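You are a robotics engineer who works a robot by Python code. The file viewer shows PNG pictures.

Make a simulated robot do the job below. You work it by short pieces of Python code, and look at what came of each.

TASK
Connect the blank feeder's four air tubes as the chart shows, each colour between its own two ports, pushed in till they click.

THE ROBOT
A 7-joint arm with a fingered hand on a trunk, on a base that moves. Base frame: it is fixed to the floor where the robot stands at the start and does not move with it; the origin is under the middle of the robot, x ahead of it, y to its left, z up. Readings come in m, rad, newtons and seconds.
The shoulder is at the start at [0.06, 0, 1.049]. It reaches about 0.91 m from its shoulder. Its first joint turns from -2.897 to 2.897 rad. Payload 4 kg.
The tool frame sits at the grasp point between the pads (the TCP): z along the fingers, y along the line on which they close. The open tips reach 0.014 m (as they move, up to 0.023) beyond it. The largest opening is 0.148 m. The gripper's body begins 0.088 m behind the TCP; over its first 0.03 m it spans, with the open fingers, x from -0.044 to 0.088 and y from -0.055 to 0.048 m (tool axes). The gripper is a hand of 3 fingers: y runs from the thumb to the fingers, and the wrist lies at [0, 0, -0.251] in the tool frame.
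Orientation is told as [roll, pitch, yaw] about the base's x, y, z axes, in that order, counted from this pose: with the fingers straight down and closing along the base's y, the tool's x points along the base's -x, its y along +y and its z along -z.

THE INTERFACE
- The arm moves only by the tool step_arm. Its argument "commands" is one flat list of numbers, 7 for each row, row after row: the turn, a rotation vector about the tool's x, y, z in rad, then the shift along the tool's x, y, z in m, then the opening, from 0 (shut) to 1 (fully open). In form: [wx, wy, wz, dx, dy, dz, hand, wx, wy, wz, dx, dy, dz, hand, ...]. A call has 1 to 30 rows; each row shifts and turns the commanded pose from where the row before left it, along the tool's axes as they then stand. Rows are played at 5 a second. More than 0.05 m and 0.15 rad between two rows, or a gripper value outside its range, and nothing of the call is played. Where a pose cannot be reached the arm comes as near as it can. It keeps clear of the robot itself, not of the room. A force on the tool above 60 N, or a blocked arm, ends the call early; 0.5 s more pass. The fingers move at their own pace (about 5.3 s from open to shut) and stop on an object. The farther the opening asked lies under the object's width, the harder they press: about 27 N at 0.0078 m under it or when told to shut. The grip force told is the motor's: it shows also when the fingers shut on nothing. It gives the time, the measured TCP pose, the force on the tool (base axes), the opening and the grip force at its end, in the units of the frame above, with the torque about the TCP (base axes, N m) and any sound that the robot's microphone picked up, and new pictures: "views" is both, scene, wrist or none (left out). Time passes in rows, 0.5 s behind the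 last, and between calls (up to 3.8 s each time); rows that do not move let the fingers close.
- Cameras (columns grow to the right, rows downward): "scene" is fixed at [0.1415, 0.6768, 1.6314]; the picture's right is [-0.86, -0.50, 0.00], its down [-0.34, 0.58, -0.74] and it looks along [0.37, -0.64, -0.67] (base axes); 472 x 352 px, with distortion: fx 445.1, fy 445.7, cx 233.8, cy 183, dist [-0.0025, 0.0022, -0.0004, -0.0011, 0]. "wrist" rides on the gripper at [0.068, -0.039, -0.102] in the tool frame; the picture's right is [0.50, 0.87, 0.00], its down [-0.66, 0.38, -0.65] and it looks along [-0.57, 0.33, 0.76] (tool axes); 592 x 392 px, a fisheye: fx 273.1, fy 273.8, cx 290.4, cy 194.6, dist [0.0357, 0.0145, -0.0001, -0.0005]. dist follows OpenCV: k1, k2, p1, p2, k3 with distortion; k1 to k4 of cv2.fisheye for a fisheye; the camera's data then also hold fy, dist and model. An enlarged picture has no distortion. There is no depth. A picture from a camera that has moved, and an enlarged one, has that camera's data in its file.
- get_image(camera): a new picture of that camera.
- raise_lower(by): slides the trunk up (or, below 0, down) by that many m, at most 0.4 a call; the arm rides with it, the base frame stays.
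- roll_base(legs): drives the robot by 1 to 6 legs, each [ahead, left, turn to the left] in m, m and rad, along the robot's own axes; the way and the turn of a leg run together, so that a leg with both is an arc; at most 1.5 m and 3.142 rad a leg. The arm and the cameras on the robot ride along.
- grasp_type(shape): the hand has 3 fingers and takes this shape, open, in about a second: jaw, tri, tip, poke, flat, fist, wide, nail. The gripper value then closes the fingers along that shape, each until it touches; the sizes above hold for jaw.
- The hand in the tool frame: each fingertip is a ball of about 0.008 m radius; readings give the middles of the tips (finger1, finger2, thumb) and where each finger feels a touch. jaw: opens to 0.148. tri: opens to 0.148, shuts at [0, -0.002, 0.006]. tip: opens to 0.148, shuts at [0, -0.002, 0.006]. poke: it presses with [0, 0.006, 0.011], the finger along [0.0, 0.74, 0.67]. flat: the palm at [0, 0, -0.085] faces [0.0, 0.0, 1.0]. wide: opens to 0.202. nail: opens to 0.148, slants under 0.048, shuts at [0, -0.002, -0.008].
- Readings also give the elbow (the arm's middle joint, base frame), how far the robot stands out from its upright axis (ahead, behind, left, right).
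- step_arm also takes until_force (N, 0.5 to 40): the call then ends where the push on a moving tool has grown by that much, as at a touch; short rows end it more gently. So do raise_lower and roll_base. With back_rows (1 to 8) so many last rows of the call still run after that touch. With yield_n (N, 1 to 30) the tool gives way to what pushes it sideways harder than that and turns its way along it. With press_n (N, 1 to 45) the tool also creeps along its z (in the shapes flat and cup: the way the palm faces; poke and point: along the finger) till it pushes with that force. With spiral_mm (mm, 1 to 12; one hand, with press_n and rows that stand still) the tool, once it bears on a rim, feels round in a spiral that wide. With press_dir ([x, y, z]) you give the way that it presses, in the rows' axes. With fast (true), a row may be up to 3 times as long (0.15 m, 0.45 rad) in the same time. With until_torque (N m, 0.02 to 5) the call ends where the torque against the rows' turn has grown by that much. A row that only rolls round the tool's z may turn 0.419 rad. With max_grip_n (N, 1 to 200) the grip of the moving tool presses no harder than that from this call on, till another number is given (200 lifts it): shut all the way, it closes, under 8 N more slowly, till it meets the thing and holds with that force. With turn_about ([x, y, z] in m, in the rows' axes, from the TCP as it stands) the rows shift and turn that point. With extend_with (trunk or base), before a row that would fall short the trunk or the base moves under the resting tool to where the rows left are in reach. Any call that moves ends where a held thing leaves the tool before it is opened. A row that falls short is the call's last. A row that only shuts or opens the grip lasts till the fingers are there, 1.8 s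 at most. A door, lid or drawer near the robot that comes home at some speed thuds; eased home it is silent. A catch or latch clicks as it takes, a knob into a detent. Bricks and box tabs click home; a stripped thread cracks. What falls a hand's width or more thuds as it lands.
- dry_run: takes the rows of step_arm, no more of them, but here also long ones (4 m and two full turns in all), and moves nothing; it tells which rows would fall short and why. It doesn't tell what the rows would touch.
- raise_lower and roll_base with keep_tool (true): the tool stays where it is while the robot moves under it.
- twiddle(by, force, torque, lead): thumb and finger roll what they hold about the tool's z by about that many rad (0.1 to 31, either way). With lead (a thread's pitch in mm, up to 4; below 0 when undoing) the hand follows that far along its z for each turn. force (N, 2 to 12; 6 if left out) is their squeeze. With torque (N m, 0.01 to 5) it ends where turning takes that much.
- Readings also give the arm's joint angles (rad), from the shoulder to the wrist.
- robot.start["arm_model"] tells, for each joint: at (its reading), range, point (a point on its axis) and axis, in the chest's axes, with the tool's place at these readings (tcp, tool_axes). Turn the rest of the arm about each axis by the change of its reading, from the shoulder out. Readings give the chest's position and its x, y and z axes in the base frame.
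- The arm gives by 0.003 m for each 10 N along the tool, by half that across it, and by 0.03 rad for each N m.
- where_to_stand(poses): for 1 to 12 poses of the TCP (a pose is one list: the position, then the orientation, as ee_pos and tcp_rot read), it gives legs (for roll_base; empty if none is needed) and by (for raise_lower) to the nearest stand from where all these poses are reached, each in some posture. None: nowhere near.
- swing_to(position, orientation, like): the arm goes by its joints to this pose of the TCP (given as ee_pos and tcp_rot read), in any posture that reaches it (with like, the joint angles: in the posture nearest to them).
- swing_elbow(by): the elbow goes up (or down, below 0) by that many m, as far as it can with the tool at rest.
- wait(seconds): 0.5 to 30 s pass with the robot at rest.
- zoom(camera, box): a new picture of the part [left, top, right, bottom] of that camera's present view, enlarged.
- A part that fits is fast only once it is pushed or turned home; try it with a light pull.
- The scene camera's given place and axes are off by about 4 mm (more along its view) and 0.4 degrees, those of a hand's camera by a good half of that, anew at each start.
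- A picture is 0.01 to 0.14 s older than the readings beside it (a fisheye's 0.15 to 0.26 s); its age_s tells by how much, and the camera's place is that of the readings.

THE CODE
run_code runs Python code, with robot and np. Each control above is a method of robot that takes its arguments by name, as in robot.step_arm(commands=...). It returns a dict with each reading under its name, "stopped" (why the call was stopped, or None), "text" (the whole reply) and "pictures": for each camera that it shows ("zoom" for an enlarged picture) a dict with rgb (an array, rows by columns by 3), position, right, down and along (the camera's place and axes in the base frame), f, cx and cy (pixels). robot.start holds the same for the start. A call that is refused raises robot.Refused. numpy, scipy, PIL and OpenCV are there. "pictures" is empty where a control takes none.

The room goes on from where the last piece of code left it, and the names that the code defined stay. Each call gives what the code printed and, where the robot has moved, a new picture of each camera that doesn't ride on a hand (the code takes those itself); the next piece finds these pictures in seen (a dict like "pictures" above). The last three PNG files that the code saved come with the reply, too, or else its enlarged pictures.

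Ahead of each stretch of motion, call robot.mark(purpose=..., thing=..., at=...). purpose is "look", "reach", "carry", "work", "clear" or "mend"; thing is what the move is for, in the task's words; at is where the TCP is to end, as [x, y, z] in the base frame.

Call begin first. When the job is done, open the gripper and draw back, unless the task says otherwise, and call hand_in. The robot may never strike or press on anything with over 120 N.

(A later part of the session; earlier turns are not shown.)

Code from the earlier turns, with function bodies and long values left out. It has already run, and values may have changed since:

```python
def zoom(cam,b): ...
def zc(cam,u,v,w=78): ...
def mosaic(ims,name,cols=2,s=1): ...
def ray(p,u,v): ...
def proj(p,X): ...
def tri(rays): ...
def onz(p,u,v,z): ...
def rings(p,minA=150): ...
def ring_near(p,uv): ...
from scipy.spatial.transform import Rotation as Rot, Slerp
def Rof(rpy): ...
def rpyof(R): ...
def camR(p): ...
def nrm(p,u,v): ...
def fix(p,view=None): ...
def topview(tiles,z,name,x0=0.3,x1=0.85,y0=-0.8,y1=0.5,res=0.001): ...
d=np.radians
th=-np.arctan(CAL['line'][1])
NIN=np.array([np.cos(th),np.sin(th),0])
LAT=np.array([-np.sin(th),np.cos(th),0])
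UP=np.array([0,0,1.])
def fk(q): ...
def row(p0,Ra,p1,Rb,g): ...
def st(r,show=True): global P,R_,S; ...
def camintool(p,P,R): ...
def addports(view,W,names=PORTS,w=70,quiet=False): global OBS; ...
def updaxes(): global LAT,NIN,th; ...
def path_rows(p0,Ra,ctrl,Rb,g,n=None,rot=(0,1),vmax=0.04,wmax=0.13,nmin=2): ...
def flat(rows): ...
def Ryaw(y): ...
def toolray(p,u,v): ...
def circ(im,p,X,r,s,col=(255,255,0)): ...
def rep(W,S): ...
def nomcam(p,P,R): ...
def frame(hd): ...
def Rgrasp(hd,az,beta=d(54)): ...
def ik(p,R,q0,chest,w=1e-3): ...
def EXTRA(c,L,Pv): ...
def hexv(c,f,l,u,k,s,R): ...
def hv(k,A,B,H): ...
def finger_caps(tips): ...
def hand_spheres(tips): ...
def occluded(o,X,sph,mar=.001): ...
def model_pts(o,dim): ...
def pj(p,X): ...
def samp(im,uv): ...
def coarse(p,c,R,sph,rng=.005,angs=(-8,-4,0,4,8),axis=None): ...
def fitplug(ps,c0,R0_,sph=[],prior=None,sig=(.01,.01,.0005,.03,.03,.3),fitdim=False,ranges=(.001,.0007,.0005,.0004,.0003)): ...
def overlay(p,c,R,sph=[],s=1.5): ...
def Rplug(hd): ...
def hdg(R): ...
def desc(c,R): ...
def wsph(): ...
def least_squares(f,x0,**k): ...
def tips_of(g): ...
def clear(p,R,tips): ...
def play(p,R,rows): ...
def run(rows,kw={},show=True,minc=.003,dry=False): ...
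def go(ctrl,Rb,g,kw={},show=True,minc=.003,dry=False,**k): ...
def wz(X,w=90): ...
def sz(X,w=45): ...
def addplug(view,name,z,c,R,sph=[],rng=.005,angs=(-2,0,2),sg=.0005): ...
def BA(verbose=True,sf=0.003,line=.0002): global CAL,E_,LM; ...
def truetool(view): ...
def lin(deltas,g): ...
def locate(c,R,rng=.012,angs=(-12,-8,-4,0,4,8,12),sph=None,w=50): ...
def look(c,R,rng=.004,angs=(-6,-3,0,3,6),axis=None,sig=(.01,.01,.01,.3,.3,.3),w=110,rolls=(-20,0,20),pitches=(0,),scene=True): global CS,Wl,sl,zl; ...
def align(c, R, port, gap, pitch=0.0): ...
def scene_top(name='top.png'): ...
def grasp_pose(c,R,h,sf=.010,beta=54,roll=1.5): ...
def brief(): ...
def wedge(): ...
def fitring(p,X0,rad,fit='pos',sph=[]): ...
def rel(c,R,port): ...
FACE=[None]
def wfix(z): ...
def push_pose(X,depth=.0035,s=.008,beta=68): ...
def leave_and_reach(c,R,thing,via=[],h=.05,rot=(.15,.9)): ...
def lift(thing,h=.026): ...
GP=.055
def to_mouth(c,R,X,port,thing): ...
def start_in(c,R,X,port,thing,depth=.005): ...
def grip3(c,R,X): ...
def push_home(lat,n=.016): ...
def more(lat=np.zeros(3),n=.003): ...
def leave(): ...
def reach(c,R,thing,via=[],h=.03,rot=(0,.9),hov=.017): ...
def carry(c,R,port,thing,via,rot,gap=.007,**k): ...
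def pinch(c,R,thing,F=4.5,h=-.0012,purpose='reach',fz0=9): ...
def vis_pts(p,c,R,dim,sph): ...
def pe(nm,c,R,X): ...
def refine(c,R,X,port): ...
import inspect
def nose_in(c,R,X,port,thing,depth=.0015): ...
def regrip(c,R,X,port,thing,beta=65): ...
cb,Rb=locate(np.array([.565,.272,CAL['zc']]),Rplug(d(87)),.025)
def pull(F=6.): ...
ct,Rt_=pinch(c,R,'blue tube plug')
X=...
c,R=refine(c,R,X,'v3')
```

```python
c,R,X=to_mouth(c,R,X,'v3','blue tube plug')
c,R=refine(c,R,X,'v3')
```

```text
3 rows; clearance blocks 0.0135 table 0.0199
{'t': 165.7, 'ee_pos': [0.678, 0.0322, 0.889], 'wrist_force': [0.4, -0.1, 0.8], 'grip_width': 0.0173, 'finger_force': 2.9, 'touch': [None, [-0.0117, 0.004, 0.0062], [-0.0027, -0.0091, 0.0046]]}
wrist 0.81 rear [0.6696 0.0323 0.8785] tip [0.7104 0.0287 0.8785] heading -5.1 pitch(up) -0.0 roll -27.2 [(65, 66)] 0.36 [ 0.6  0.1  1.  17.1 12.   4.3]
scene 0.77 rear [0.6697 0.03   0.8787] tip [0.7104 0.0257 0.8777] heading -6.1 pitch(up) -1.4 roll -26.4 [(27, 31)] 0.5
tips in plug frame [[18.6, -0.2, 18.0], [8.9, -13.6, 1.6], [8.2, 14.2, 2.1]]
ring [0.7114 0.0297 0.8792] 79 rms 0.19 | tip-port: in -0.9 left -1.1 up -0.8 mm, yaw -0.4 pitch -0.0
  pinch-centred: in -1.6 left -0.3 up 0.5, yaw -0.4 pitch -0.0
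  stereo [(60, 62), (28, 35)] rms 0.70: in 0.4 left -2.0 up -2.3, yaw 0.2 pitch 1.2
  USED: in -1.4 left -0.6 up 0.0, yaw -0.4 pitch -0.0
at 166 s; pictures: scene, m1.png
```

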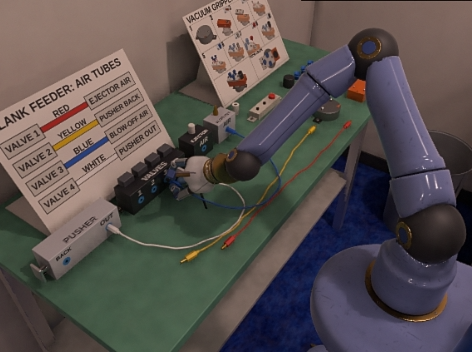

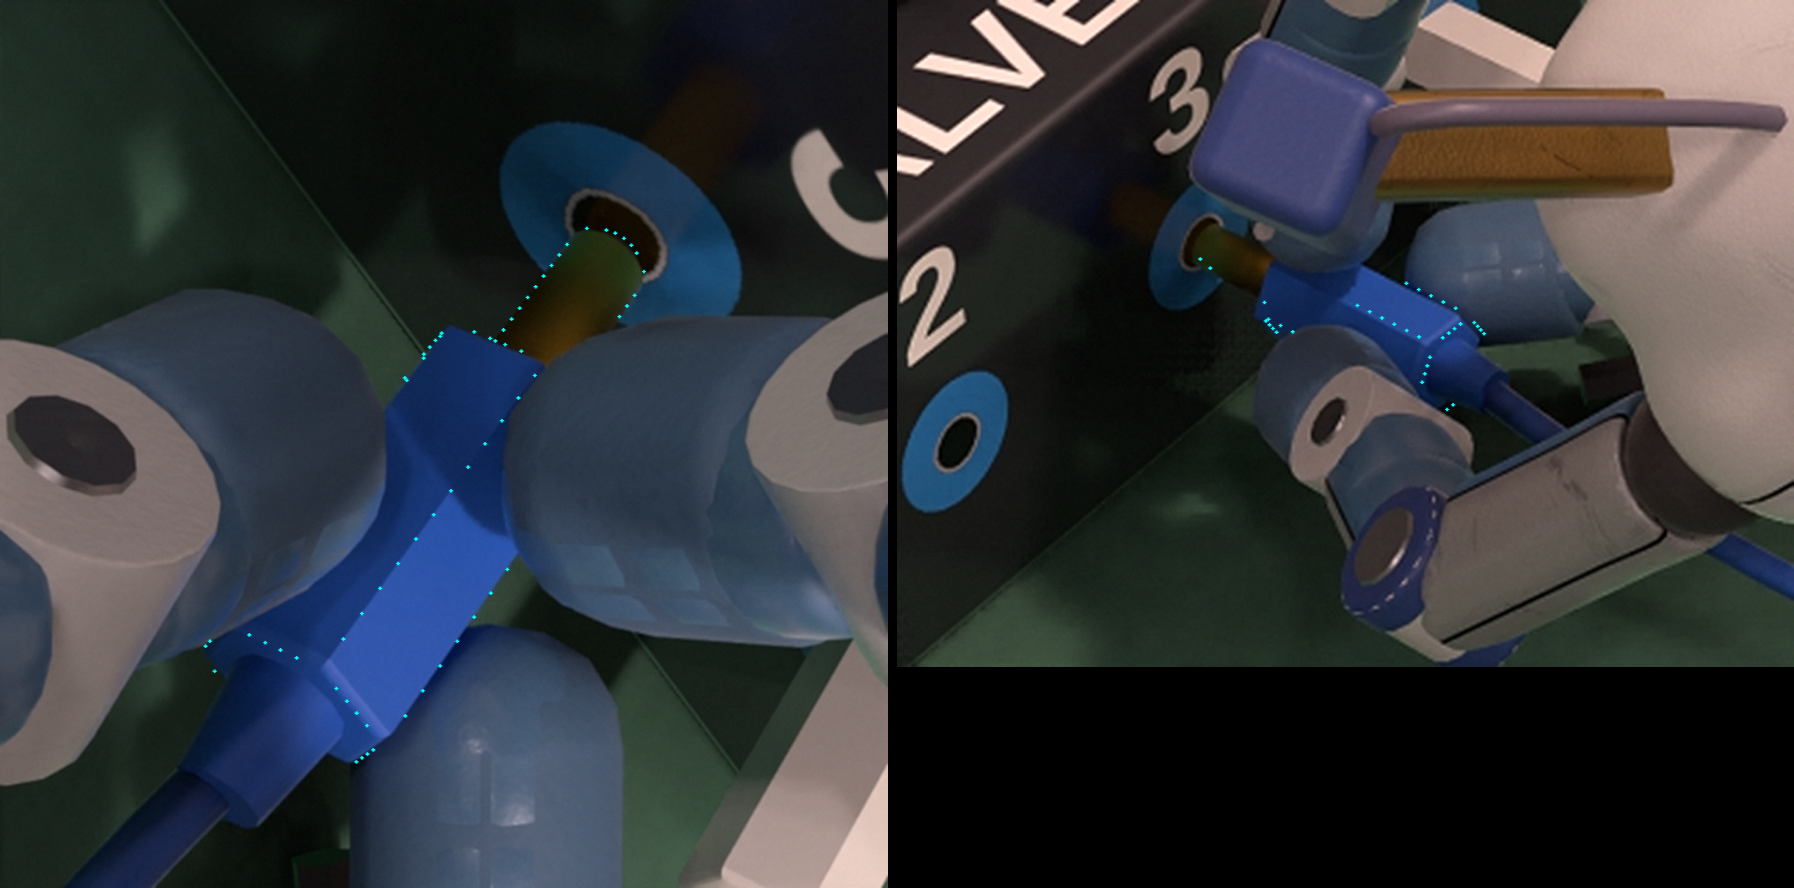

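```python
c,R,X=start_in(c,R,X,'v3','blue tube plug',depth=.0055)
def nb_pts(n):
    pts=[(LM[n]-NIN*s,.0075) for s in np.arange(.002,.028,.003)]+[(LM[n]-NIN*s,.004) for s in np.arange(.028,.04,.003)]
    tube=[(LM[n]-NIN*s-UP*min(.026,(s-.04)**2*6),.002) for s in np.arange(.04,.13,.004)]
    return pts,tube
def nb_clear(p,Rr,tips,n):
    sp=hand_spheres(tips); C=p+np.array([c for c,r in sp])@Rr.T; r=np.array([r for c,r in sp])
    return [round(min((np.linalg.norm(C-q,axis=1)-r-rq).min() for q,rq in L),4) for L in nb_pts(n)]
tg,Rg=push_pose(X,beta=65,s=.0075)
print('open',nb_clear(tg,Rg,tips_of(.16),'v4'),nb_clear(tg,Rg,tips_of(.16),'v2'))
print('home',nb_clear(tg+NIN*.012,Rg,tips_of(.09),'v4'),nb_clear(tg+NIN*.012,Rg,tips_of(.09),'v2'))
print('leave',nb_clear(tg+NIN*.011,Rg,tips_of(.18),'v4'),nb_clear(tg+NIN*.011,Rg,tips_of(.18),'v2'))
sp=hand_spheres(tips_of(.16)); C=tg+np.array([c_ for c_,r in sp])@Rg.T
for q,(c_,r) in zip(C,sp):
    if q[2]<.90: print(np.round([(q-X)@NIN,(q-X)@LAT,q[2]-X[2],r],4))
```

```text
7 rows; clearance blocks 0.0052 table 0.0189
{'t': 167.2, 'ee_pos': [0.6831, 0.0315, 0.8895], 'wrist_force': [-1.5, -0.4, -0.4], 'mean force': [-1.45, 0.32, -0.38], 'grip_width': 0.0173, 'finger_force': 2.9, 'touch': [None, [-0.0112, 0.0023, 0.0063], [-0.004, -0.0101, 0.005]]}
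wrist 0.82 rear [0.6722 0.0325 0.8778] tip [0.713  0.0288 0.8789] heading -5.2 pitch(up) 1.5 roll -26.6 [(53, 53)] 0.27 [ 0.7  0.2  1.4 16.7 33.4  6.9]
scene 0.70 rear [0.6725 0.0299 0.8775] tip [0.7133 0.0276 0.8803] heading -3.2 pitch(up) 4.0 roll -26.9 [(31, 36)] 0.42
tips in plug frame [[21.1, -0.8, 19.2], [10.3, -13.4, 2.5], [10.7, 13.6, 3.2]]
ring [0.7097 0.0296 0.8799] 59 rms 0.19 | tip-port: in 3.4 left -0.6 up -1.0 mm, yaw -0.5 pitch 1.5
open [np.float64(0.0108), np.float64(-0.0061)] [np.float64(0.011), np.float64(-0.0088)]
home [np.float64(0.0065), np.float64(-0.0084)] [np.float64(0.0061), np.float64(-0.0097)]
leave [np.float64(0.0054), np.float64(-0.01)] [np.float64(0.0048), np.float64(-0.0091)]
[-0.0207 -0.      0.0176  0.008 ]
[-0.0333 -0.0172 -0.0094  0.008 ]
[-0.0355 -0.019  -0.0095  0.009 ]
[-0.0378 -0.0209 -0.0096  0.009 ]
[-0.0401 -0.0227 -0.0098  0.009 ]
[-0.0423 -0.0245 -0.0099  0.009 ]
[-0.0446 -0.0264 -0.01    0.009 ]
[-0.0468 -0.0282 -0.0101  0.009 ]
[-0.0491 -0.03   -0.0102  0.009 ]
[-0.0514 -0.0319 -0.0103  0.009 ]
[-0.0514 -0.0319 -0.0103  0.0095]
[-0.0554 -0.0335 -0.0095  0.0095]
[-0.0594 -0.0352 -0.0087  0.0095]
[-0.0635 -0.0368 -0.0078  0.0095]
[-0.0675 -0.0385 -0.007   0.0095]
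[-0.0715 -0.0401 -0.0062  0.0095]
[-0.0755 -0.0417 -0.0054  0.0095]
[-0.0796 -0.0434 -0.0045  0.0095]
[-0.0836 -0.045  -0.0037  0.0095]
[-0.0836 -0.045  -0.0037  0.0105]
[-0.0883 -0.0433 -0.0004  0.0105]
[-0.0929 -0.0416  0.0029  0.0105]
[-0.0976 -0.0398  0.0061  0.0105]
[-0.1023 -0.0381  0.0094  0.0105]
[-0.107  -0.0364  0.0127  0.0105]
[-0.1116 -0.0346  0.016   0.0105]
[-0.1163 -0.0329  0.0193  0.0105]
[-0.0333  0.0172 -0.0094  0.008 ]
[-0.0362  0.0188 -0.0091  0.009 ]
[-0.0391  0.0204 -0.0088  0.009 ]
[-0.0419  0.022  -0.0085  0.009 ]
[-0.0448  0.0237 -0.0082  0.009 ]
[-0.0477  0.0253 -0.0078  0.009 ]
[-0.0506  0.0269 -0.0075  0.009 ]
[-0.0535  0.0285 -0.0072  0.009 ]
[-0.0564  0.0301 -0.0069  0.009 ]
[-0.0564  0.0301 -0.0069  0.0095]
[-0.0601  0.0325 -0.0067  0.0095]
[-0.0639  0.0349 -0.0064  0.0095]
[-0.0677  0.0373 -0.0062  0.0095]
[-0.0714  0.0398 -0.006   0.0095]
[-0.0752  0.0422 -0.0058  0.0095]
[-0.0789  0.0446 -0.0056  0.0095]
[-0.0827  0.047  -0.0053  0.0095]
[-0.0865  0.0494 -0.0051  0.0095]
[-0.0865  0.0494 -0.0051  0.0105]
[-0.0908  0.0471 -0.0017  0.0105]
[-0.0951  0.0448  0.0018  0.0105]
[-0.0994  0.0425  0.0053  0.0105]
[-0.1037  0.0403  0.0087  0.0105]
[-0.108   0.038   0.0122  0.0105]
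[-0.1124  0.0357  0.0156  0.0105]
[-0.1167  0.0335  0.0191  0.0105]
at 167 s; pictures: scene, m1.png
```

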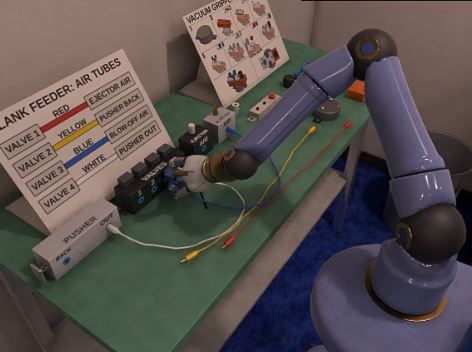

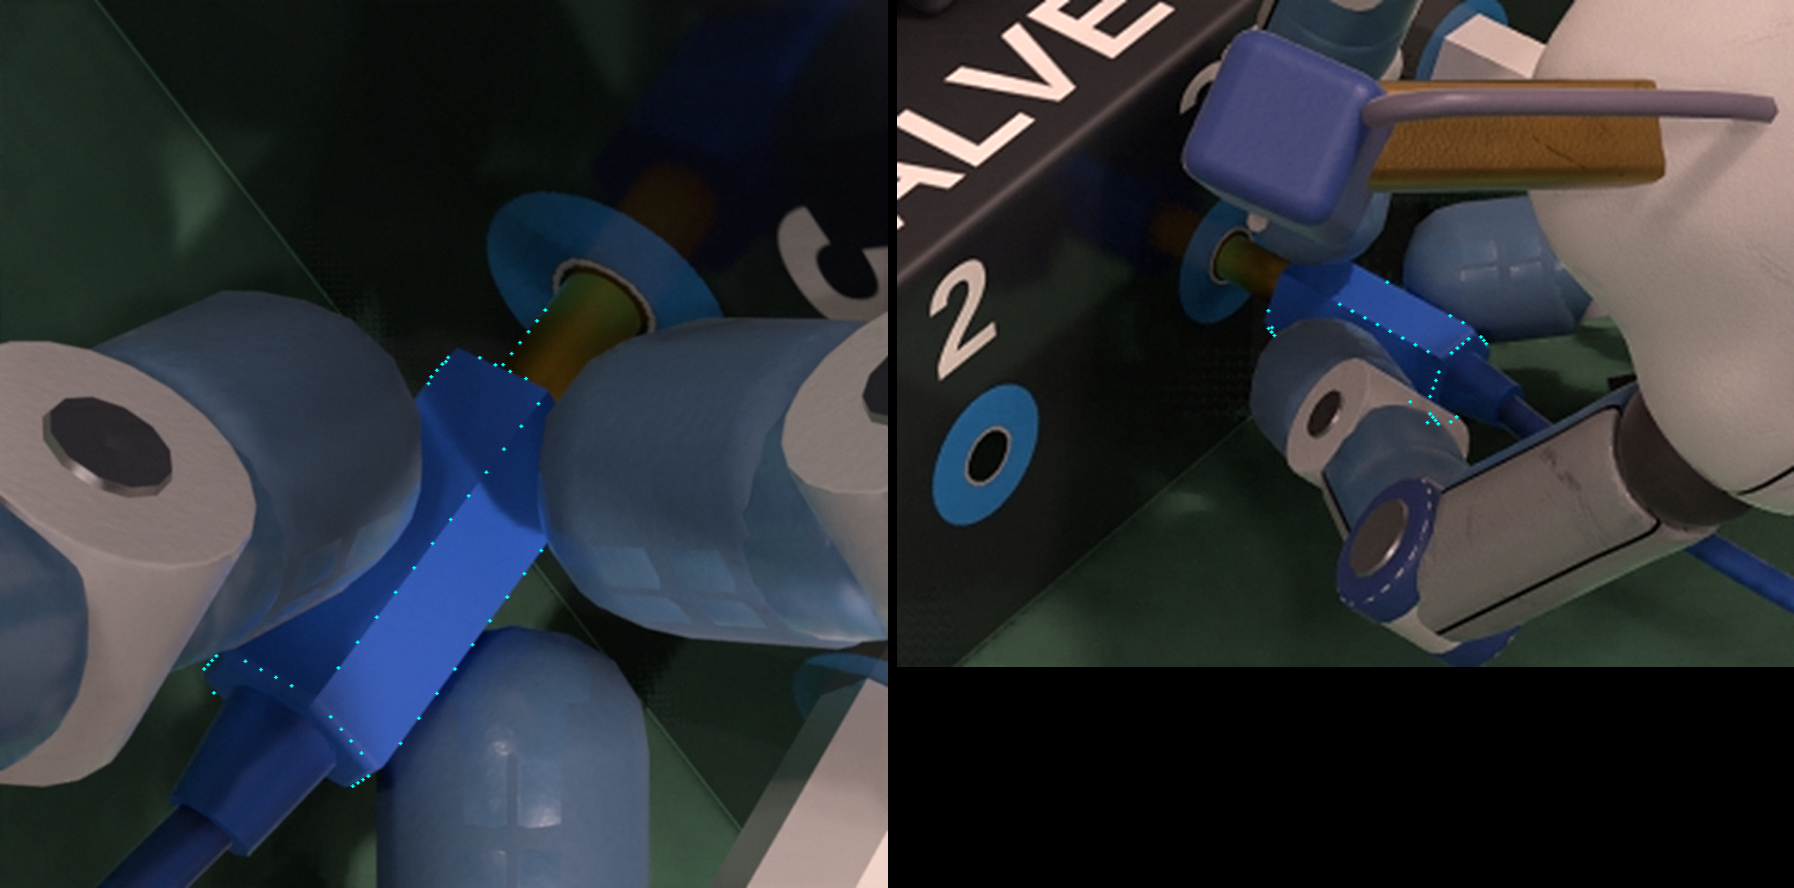

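```python
run(lin([NIN*.0006]*2+[[0,0,0]]*2,GP),dict(max_grip_n=6),minc=-1,show=False); brief()
c,R=look(c+NIN*.0005,R,rolls=(0,)); X=rel(c,R,'v3')
```

```text
4 rows; clearance blocks 0.0058 table 0.0192
{'t': 168.1, 'ee_pos': [0.6849, 0.0307, 0.8893], 'wrist_force': [-1.2, 0.0, 0.5], 'mean force': [-0.93, -0.23, 0.07], 'grip_width': 0.0163, 'finger_force': 2.6, 'touch': [None, [-0.0107, 0.0025, 0.0071], [-0.0048, -0.0088, 0.0063]]}
wrist 0.76 rear [0.6725 0.0315 0.8749] tip [0.7132 0.0277 0.8784] heading -5.4 pitch(up) 4.9 roll -27.1 [(38, 39)] 0.33 [ 0.7  0.2  1.4 30.1 41.6  7.5]
scene 0.70 rear [0.6738 0.0299 0.875 ] tip [0.7145 0.0252 0.878 ] heading -6.5 pitch(up) 4.2 roll -27.2 [(16, 24)] 0.27
tips in plug frame [[22.6, -0.4, 21.9], [12.6, -12.4, 5.4], [12.6, 12.5, 7.1]]
ring [0.7099 0.0284 0.8792] 55 rms 0.20 | tip-port: in 3.3 left -0.5 up -0.8 mm, yaw -0.7 pitch 4.9
at 168 s; pictures: scene, m1.png
```

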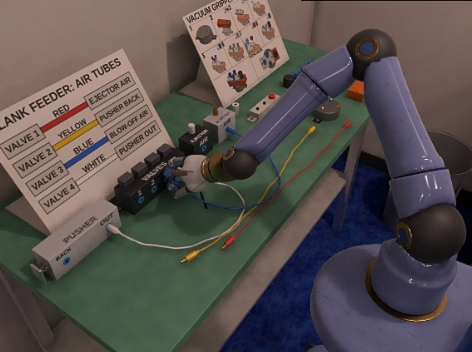

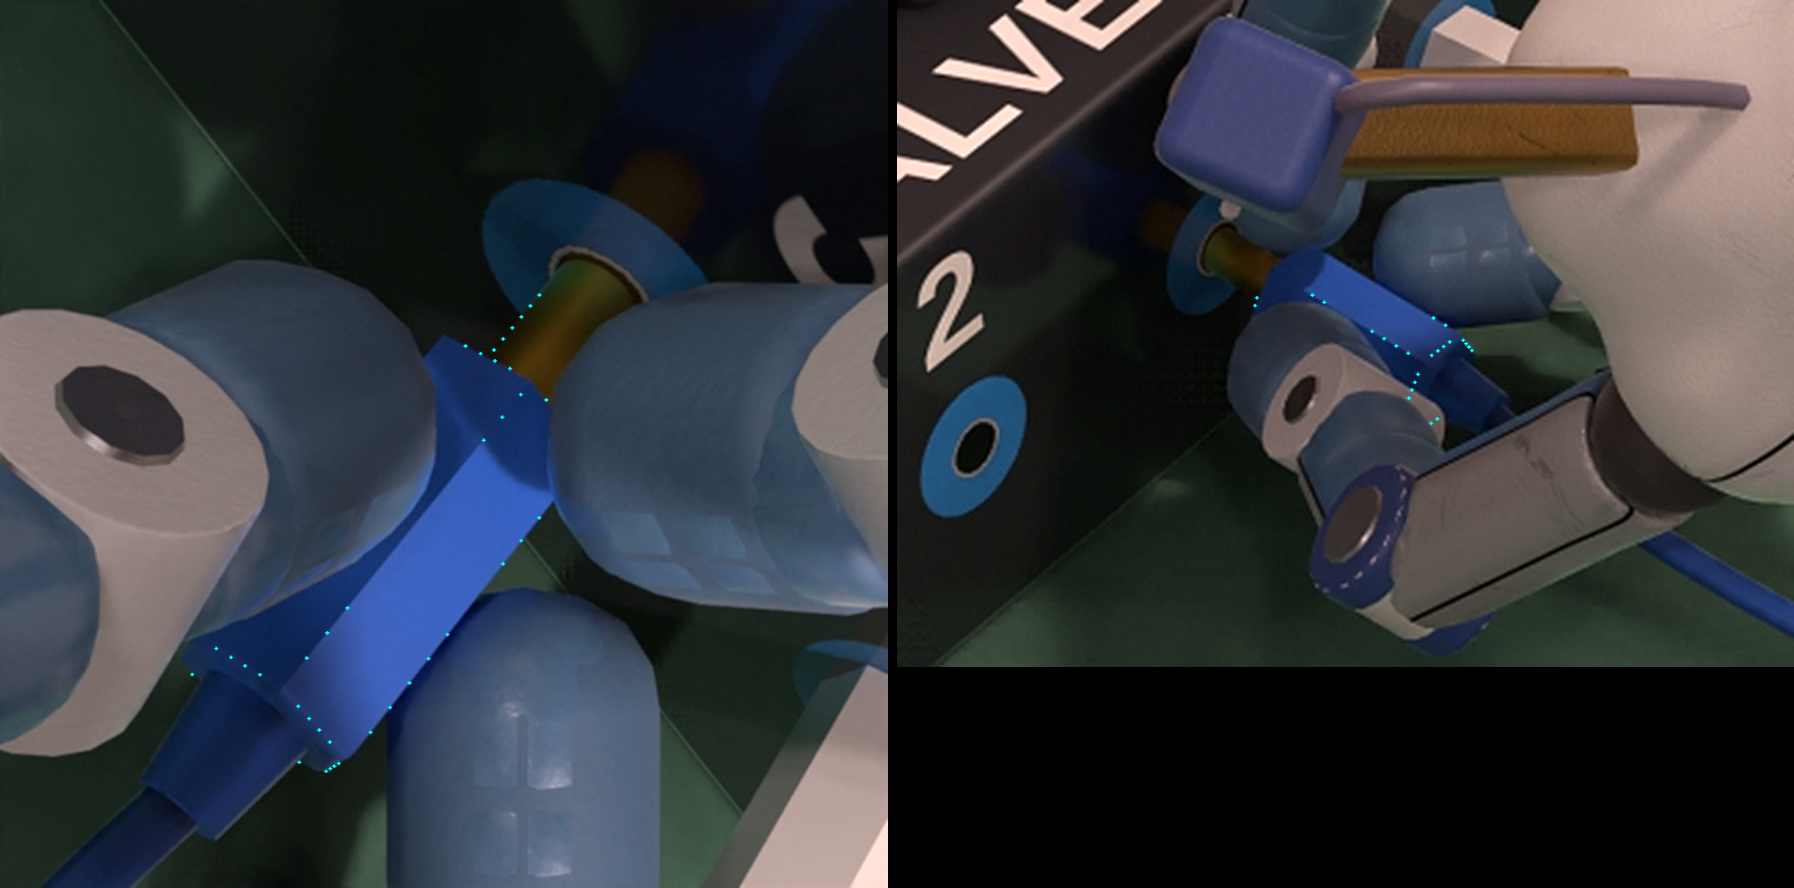

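```python
def regrip(c,R,X,port,thing,beta=64):
    tg,Rg=push_pose(X,beta=beta,s=.0075); tg=tg+LAT*.002
    robot.mark(purpose='work',thing=thing,at=tg.tolist())
    run(lin([[0,0,0],-NIN*.0002],.14)+path_rows(P,R_,[tg],Rg,.16,n=4),dict(max_grip_n=4.5),show=False,minc=-.002); brief()
    c,R=look(c,R,rolls=(0,)); return c,R,rel(c,R,port)
c,R,X=regrip(c,R,X,'v3','blue tube plug')
```

```text
6 rows; clearance blocks 0.0004 table 0.0075
{'t': 170.2, 'ee_pos': [0.6745, 0.0335, 0.8838], 'wrist_force': [-0.1, 0.1, -0.1], 'grip_width': 0.0241, 'finger_force': 0.0}
wrist 0.83 rear [0.6709 0.0323 0.8757] tip [0.7115 0.0286 0.88  ] heading -5.3 pitch(up) 6.0 roll -27.0 [(73, 77)] 0.24 [ 0.6  0.1  0.8 11.1 18.2  4.8]
scene 0.70 rear [0.6726 0.0309 0.8758] tip [0.7132 0.0269 0.8797] heading -5.7 pitch(up) 5.4 roll -26.4 [(30, 30)] 0.51
tips in plug frame [[17.0, 2.0, 23.3], [5.4, -15.4, -2.6], [4.3, 18.5, -3.1]]
ring [0.7087 0.0291 0.8805] 55 rms 0.23 | tip-port: in 2.8 left -0.3 up -0.4 mm, yaw -0.6 pitch 6.0
at 170 s; pictures: scene, m1.png
```

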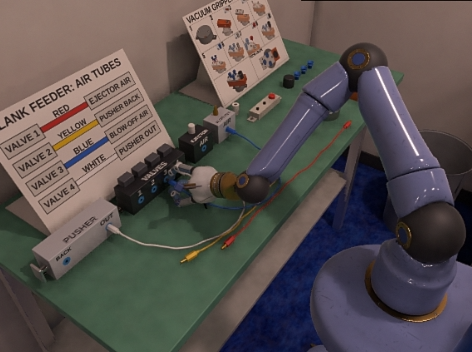

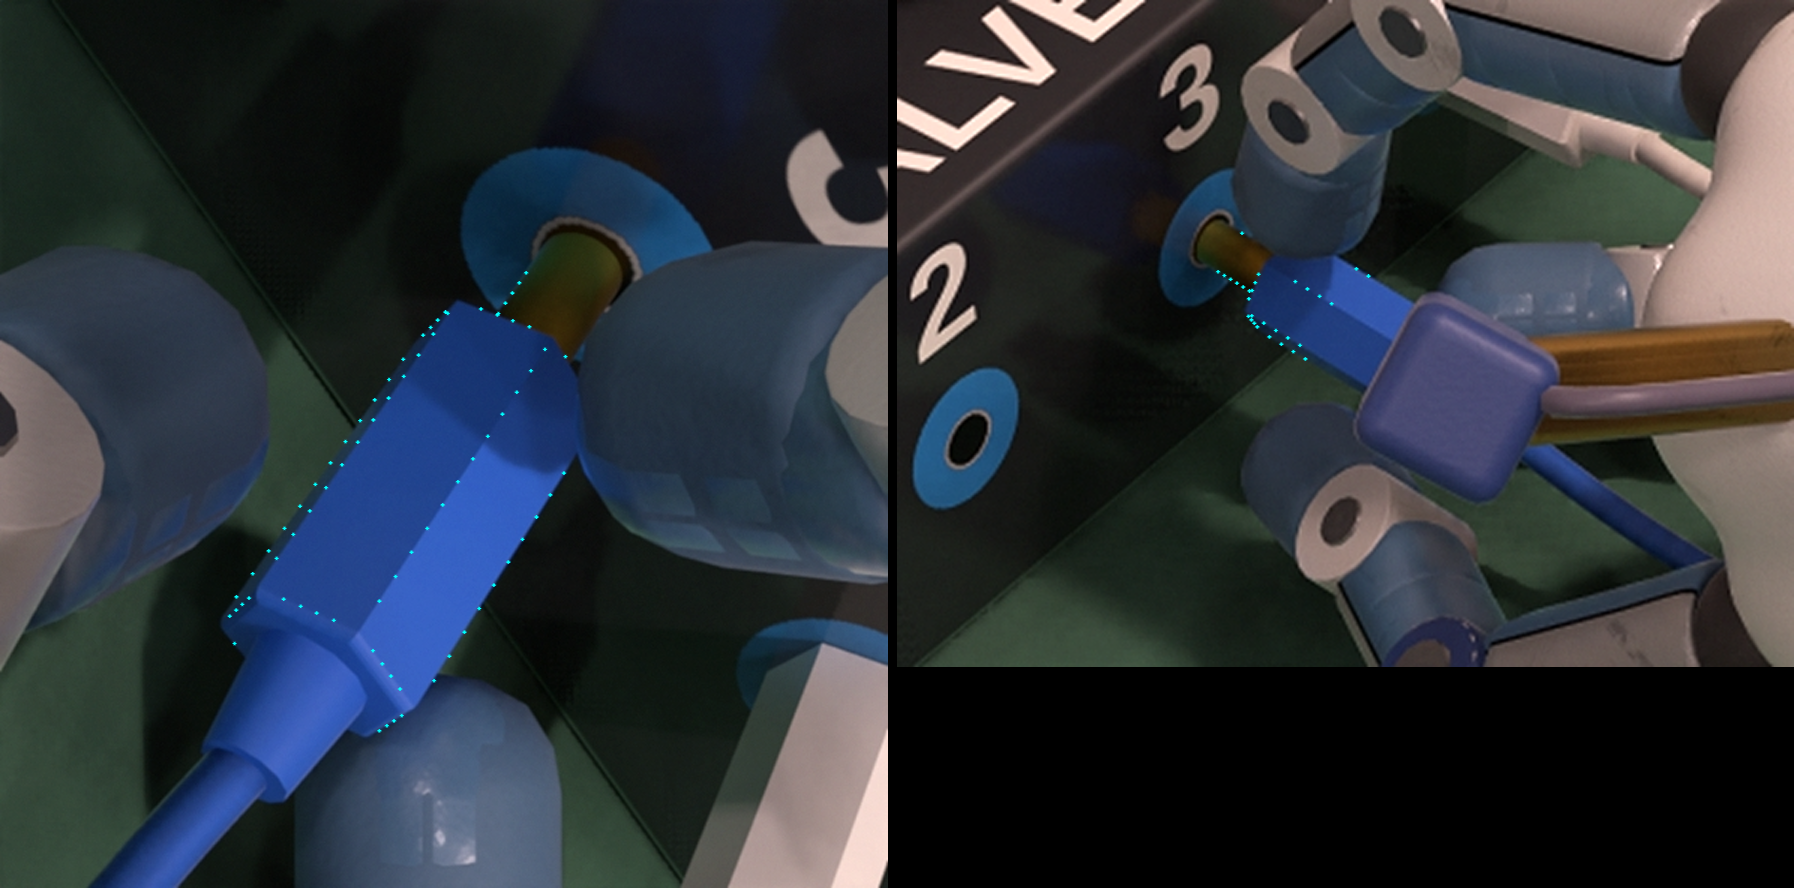

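```python
def grip3(c,R,X):
    t=np.array([P+R_@np.array(x) for x in tips_of(.16)]); m=(t[1]+t[2])/2-c; e=np.array([m@NIN,m@LAT,m[2]])
    dl=NIN*(.0040-e[0])+LAT*(.0006-e[1])+UP*(-.0050-e[2]); print('centre by',dl)
    run(lin([dl],.16)+lin([[0,0,0]]*4,0.),dict(max_grip_n=18),show=False,minc=0); brief()
    assert S.get('touch') and all(S['touch'])
    m=X-(c+R[:,0]*.008); return LAT*(m@LAT)+UP*(m[2]-.0008)
lat=grip3(c,R,X); print(lat)
ok=push_home(lat,n=.019); print(ok)
FACE[0]=.027
c,R=look(X-NIN*.028,Rplug(th)@Rot.from_rotvec([d(-27),0,0]).as_matrix(),rolls=(0,))
```

```text
centre by [-0.0005 -0.0008 -0.0015]
5 rows; clearance blocks 0.0137 table 0.0086
{'t': 172.3, 'ee_pos': [0.6747, 0.0316, 0.8831], 'wrist_force': [1.6, -0.1, 5.0], 'mean force': [0.16, -0.44, 3.43], 'grip_width': 0.0119, 'finger_force': 18.1, 'touch': [[0.0075, 0.0039, 0.0119], [-0.0079, 0.0032, 0.0051], [-0.0008, -0.008, 0.0054]]}
[-0.     -0.0001  0.0031]
12 rows; clearance blocks -0.0017 table 0.0126
{'t': 175.3, 'ee_pos': [0.6858, 0.0319, 0.8859], 'wrist_force': [-2.7, -0.8, 2.8], 'grip_width': 0.0119, 'finger_force': 17.7, 'touch': [[0.0052, 0.0026, 0.0099], [-0.0085, 0.0027, 0.0051], [-0.0022, -0.0093, 0.0047]], 'stopped': "stopped in row 12: the force on the tool changed by as much as was asked; the commanded pose now lies on the row's line, as far along as the tool got"}
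went 0.011037717505805306
False
wrist 0.74 rear [0.6817 0.0314 0.8783] tip [0.7226 0.0283 0.8795] heading -4.4 pitch(up) 1.7 roll -24.5 [(34, 34)] 0.34 [ 1.2  0.4  1.6 22.6 26.7 13. ]
scene 0.58 rear [0.6823 0.03   0.8787] tip [0.723  0.0251 0.8789] heading -6.9 pitch(up) 0.3 roll -23.9 [(16, 16)] 0.32
tips in plug frame [[11.3, -0.6, 14.0], [6.1, -10.6, -1.8], [5.5, 13.3, -0.8]]
at 175 s; pictures: scene, m1.png
```

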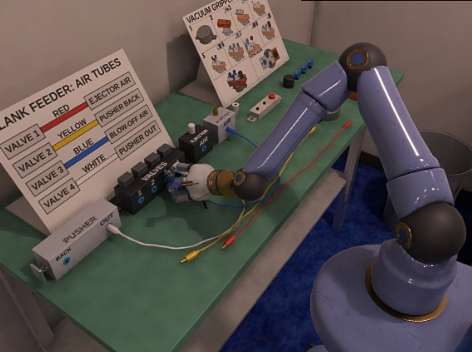

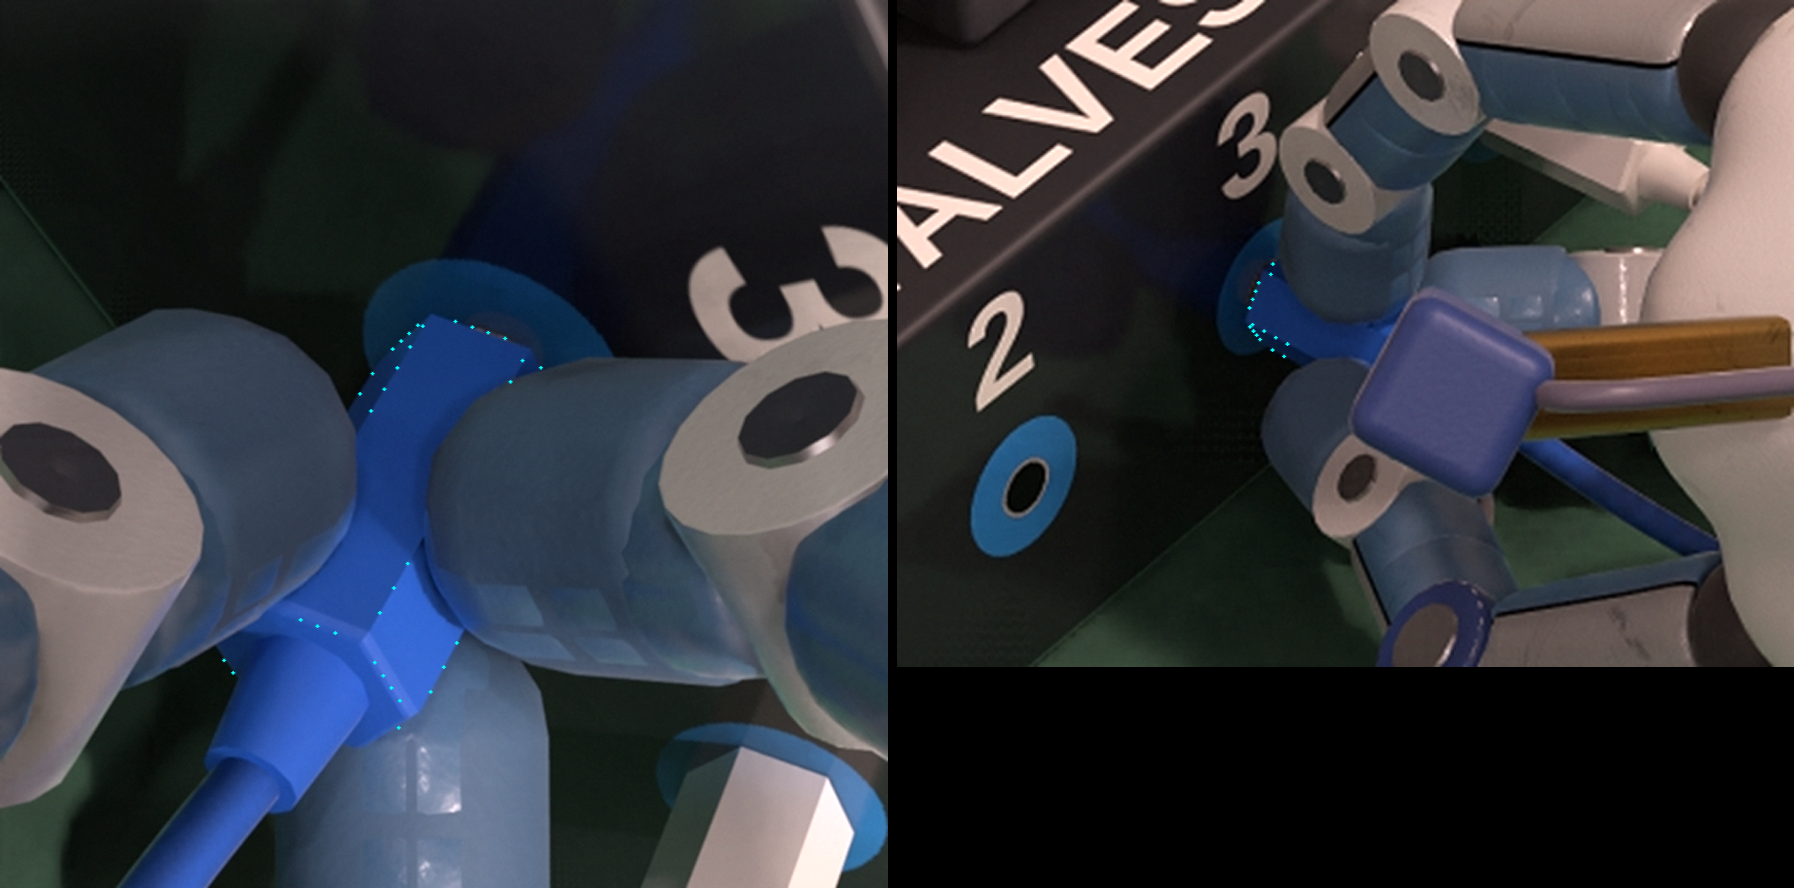

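```python
def more(lat=np.zeros(3),n=.008,F=22):
    P0=P.copy()
    run(lin([lat+NIN*n*.1,NIN*n*.25,NIN*n*.25,NIN*n*.2,NIN*n*.1,NIN*n*.1,[0,0,0]],0.),dict(until_force=F),minc=-1,show=False); brief(); print('went',(P-P0)@NIN)
    return 'snap' in str(S.get('heard')) or 'click' in str(S.get('heard'))
ok=more(UP*.0008-LAT*.0003)
c,R=look(c,R,rolls=(0,))
```

```text
7 rows; clearance blocks 0.0004 table 0.0152
{'t': 176.9, 'ee_pos': [0.69, 0.0329, 0.8857], 'wrist_force': [-12.9, -1.3, 6.4], 'grip_width': 0.0119, 'finger_force': 18.2, 'touch': [[0.0046, 0.0032, 0.0109], [-0.0092, 0.002, 0.0056], [-0.0021, -0.0095, 0.0048]], 'heard': 'snap'}
went 0.0041035218276907585
wrist 0.75 rear [0.6845 0.034  0.8796] tip [0.7251 0.0285 0.8787] heading -7.8 pitch(up) -1.3 roll -23.8 [(34, 34)] 0.21 [ 1.2  0.4  1.5 21.2 20.4 11.9]
scene 0.61 rear [0.6847 0.0312 0.8797] tip [0.7252 0.0247 0.8788] heading -9.1 pitch(up) -1.3 roll -23.3 [(12, 12)] 0.38
tips in plug frame [[12.9, -1.4, 12.6], [8.3, -11.8, -3.2], [7.7, 11.5, -3.1]]
at 177 s; pictures: scene, m1.png
```

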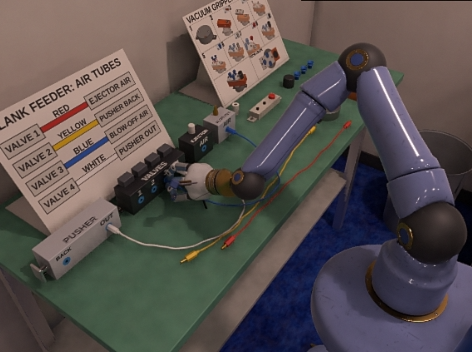

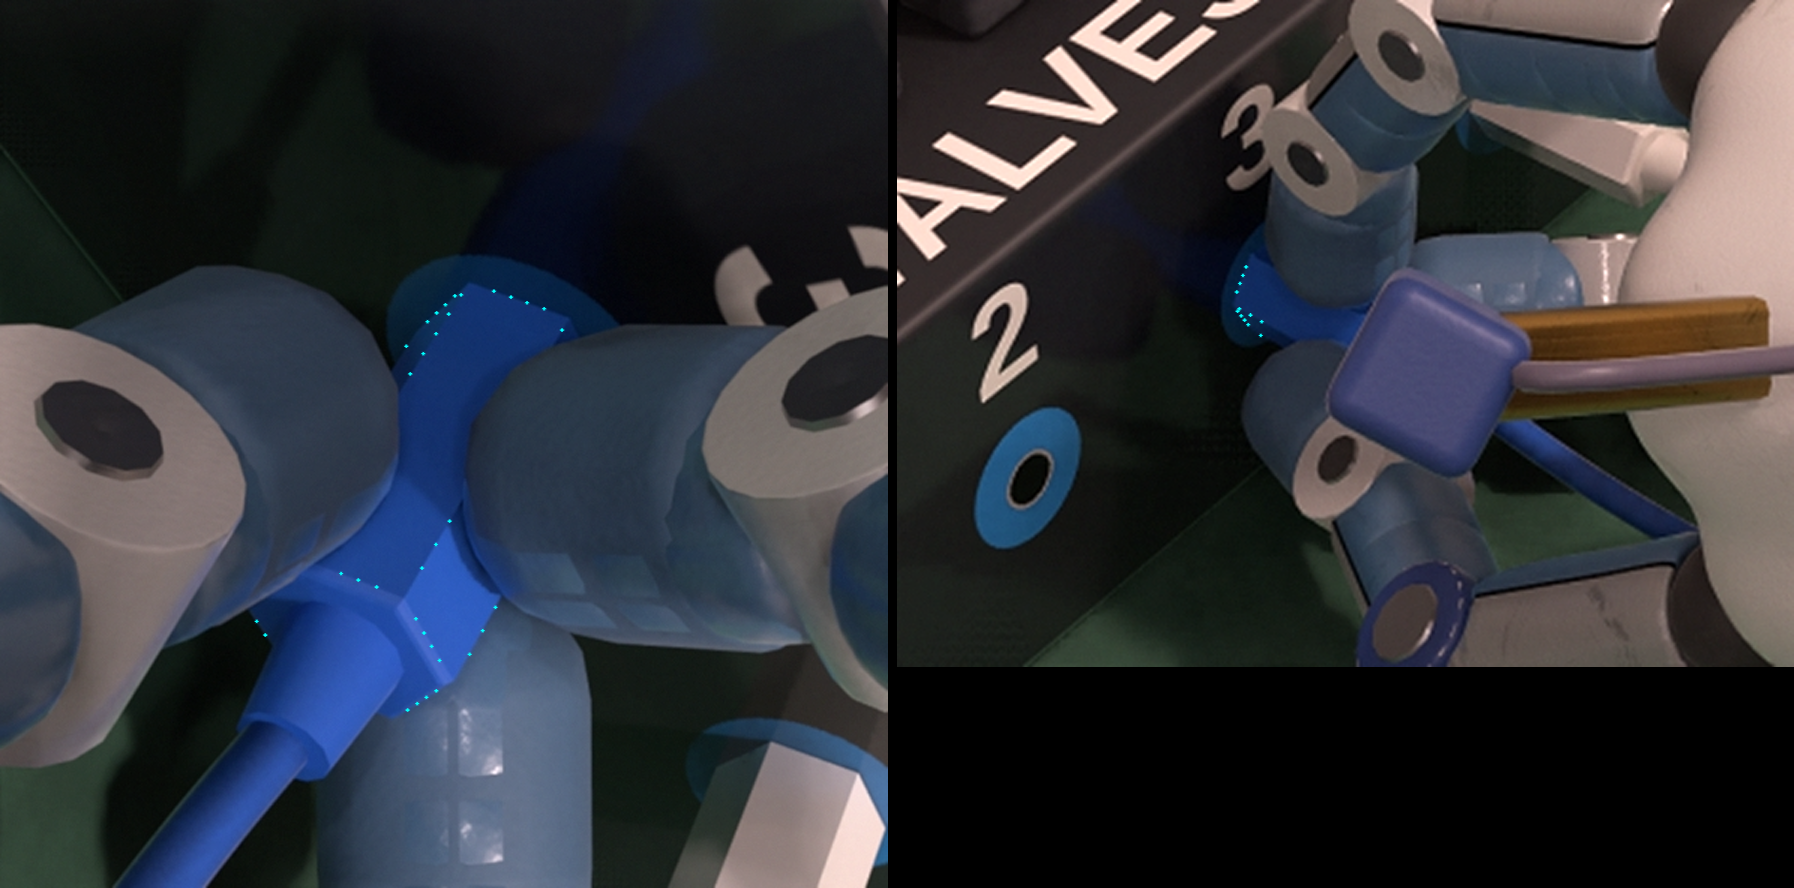

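```python
f=pull(6.); print(f)
FACE[0]=None
if f>4.3: leave()
scene_top()
z1=sz(np.array([.48,-.07,.855]),150) if 'w' in inspect.signature(sz).parameters else None
mosaic([z1['rgb']],'m2.png',1,2)
```

```text
5 rows; clearance blocks 0.0078 table 0.0141
{'t': 178.0, 'ee_pos': [0.6884, 0.0338, 0.8868], 'wrist_force': [8.5, -2.1, 2.5], 'mean force': [7.68, -2.1, 3.56], 'grip_width': 0.0105, 'finger_force': 18.0, 'touch': [[0.0047, 0.0032, 0.0109], [-0.009, 0.0029, 0.0059], [-0.002, -0.009, 0.0048]]}
moved -0.0016686023013525893
7.8267002796052845
6 rows; clearance blocks -0.0011 table 0.0125
{'t': 181.3, 'ee_pos': [0.672, 0.0328, 0.915], 'wrist_force': [-0.4, -0.4, 0.1], 'grip_width': 0.0269, 'finger_force': 0.1}
at 181 s; pictures: scene, top.png, m2.png
```

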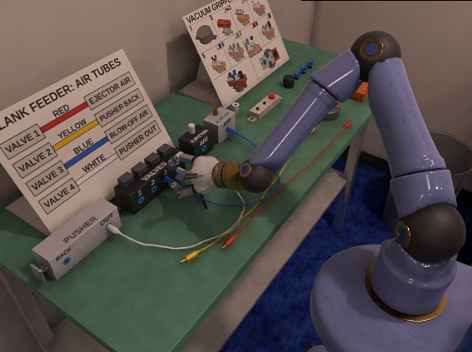

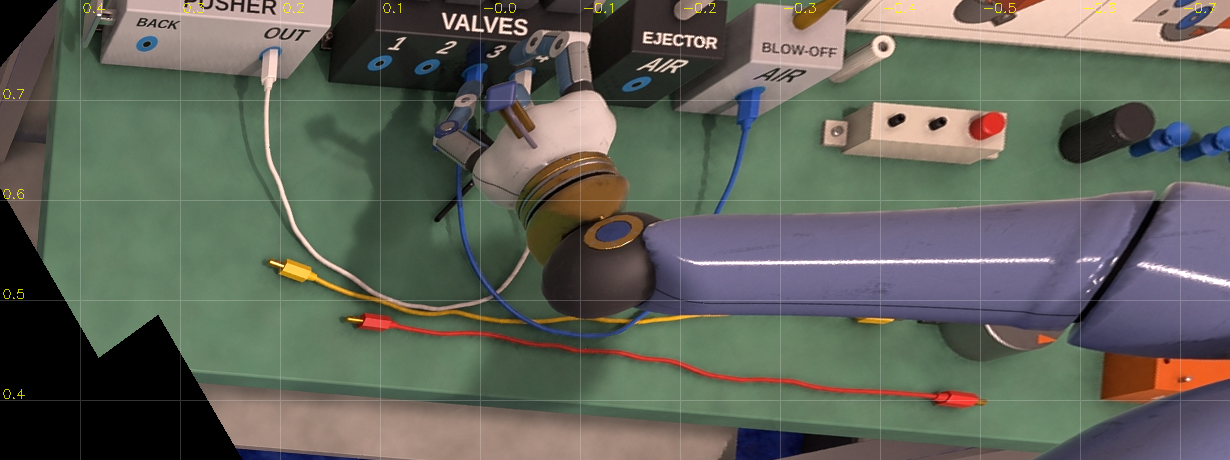

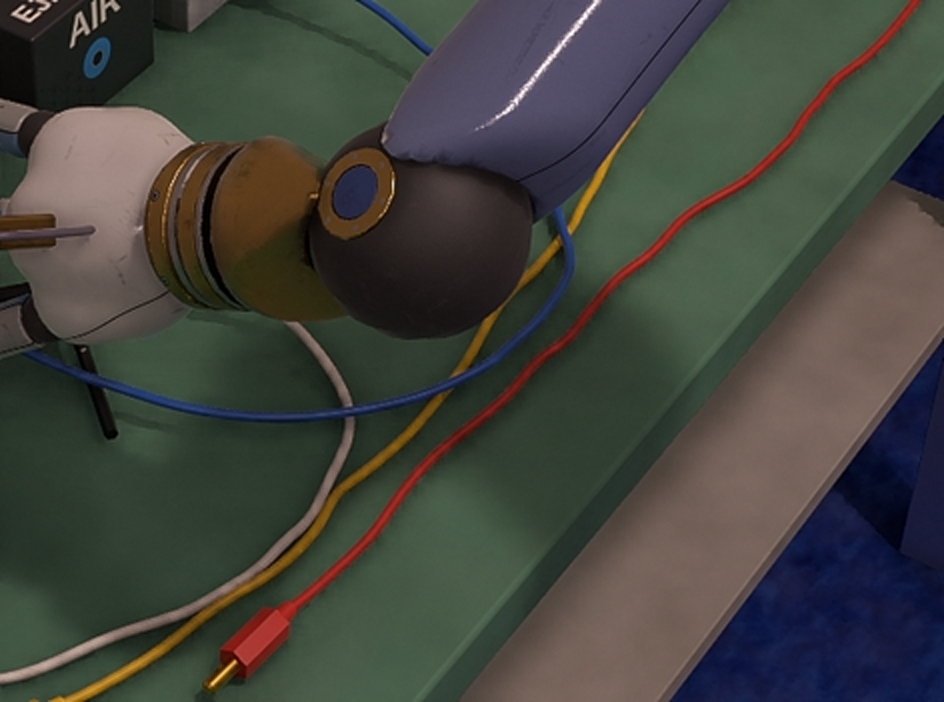

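```python
z1=sz(np.array([.48,-.05,.855]),40); z2=sz(np.array([.52,.16,.855]),50); z3=sz(np.array([.62,.2,.86]),60)
W=robot.get_image(camera='wrist')['pictures']['wrist']
g=lambda im:np.clip(255*(im/255.)**.7,0,255).astype(np.uint8)
mosaic([g(z1['rgb']),g(z2['rgb'])],'m2.png',2,2); mosaic([g(z3['rgb']),g(W['rgb'])],'m1.png',2,1.6)
```

```text
at 181 s; pictures: m2.png, m1.png
```

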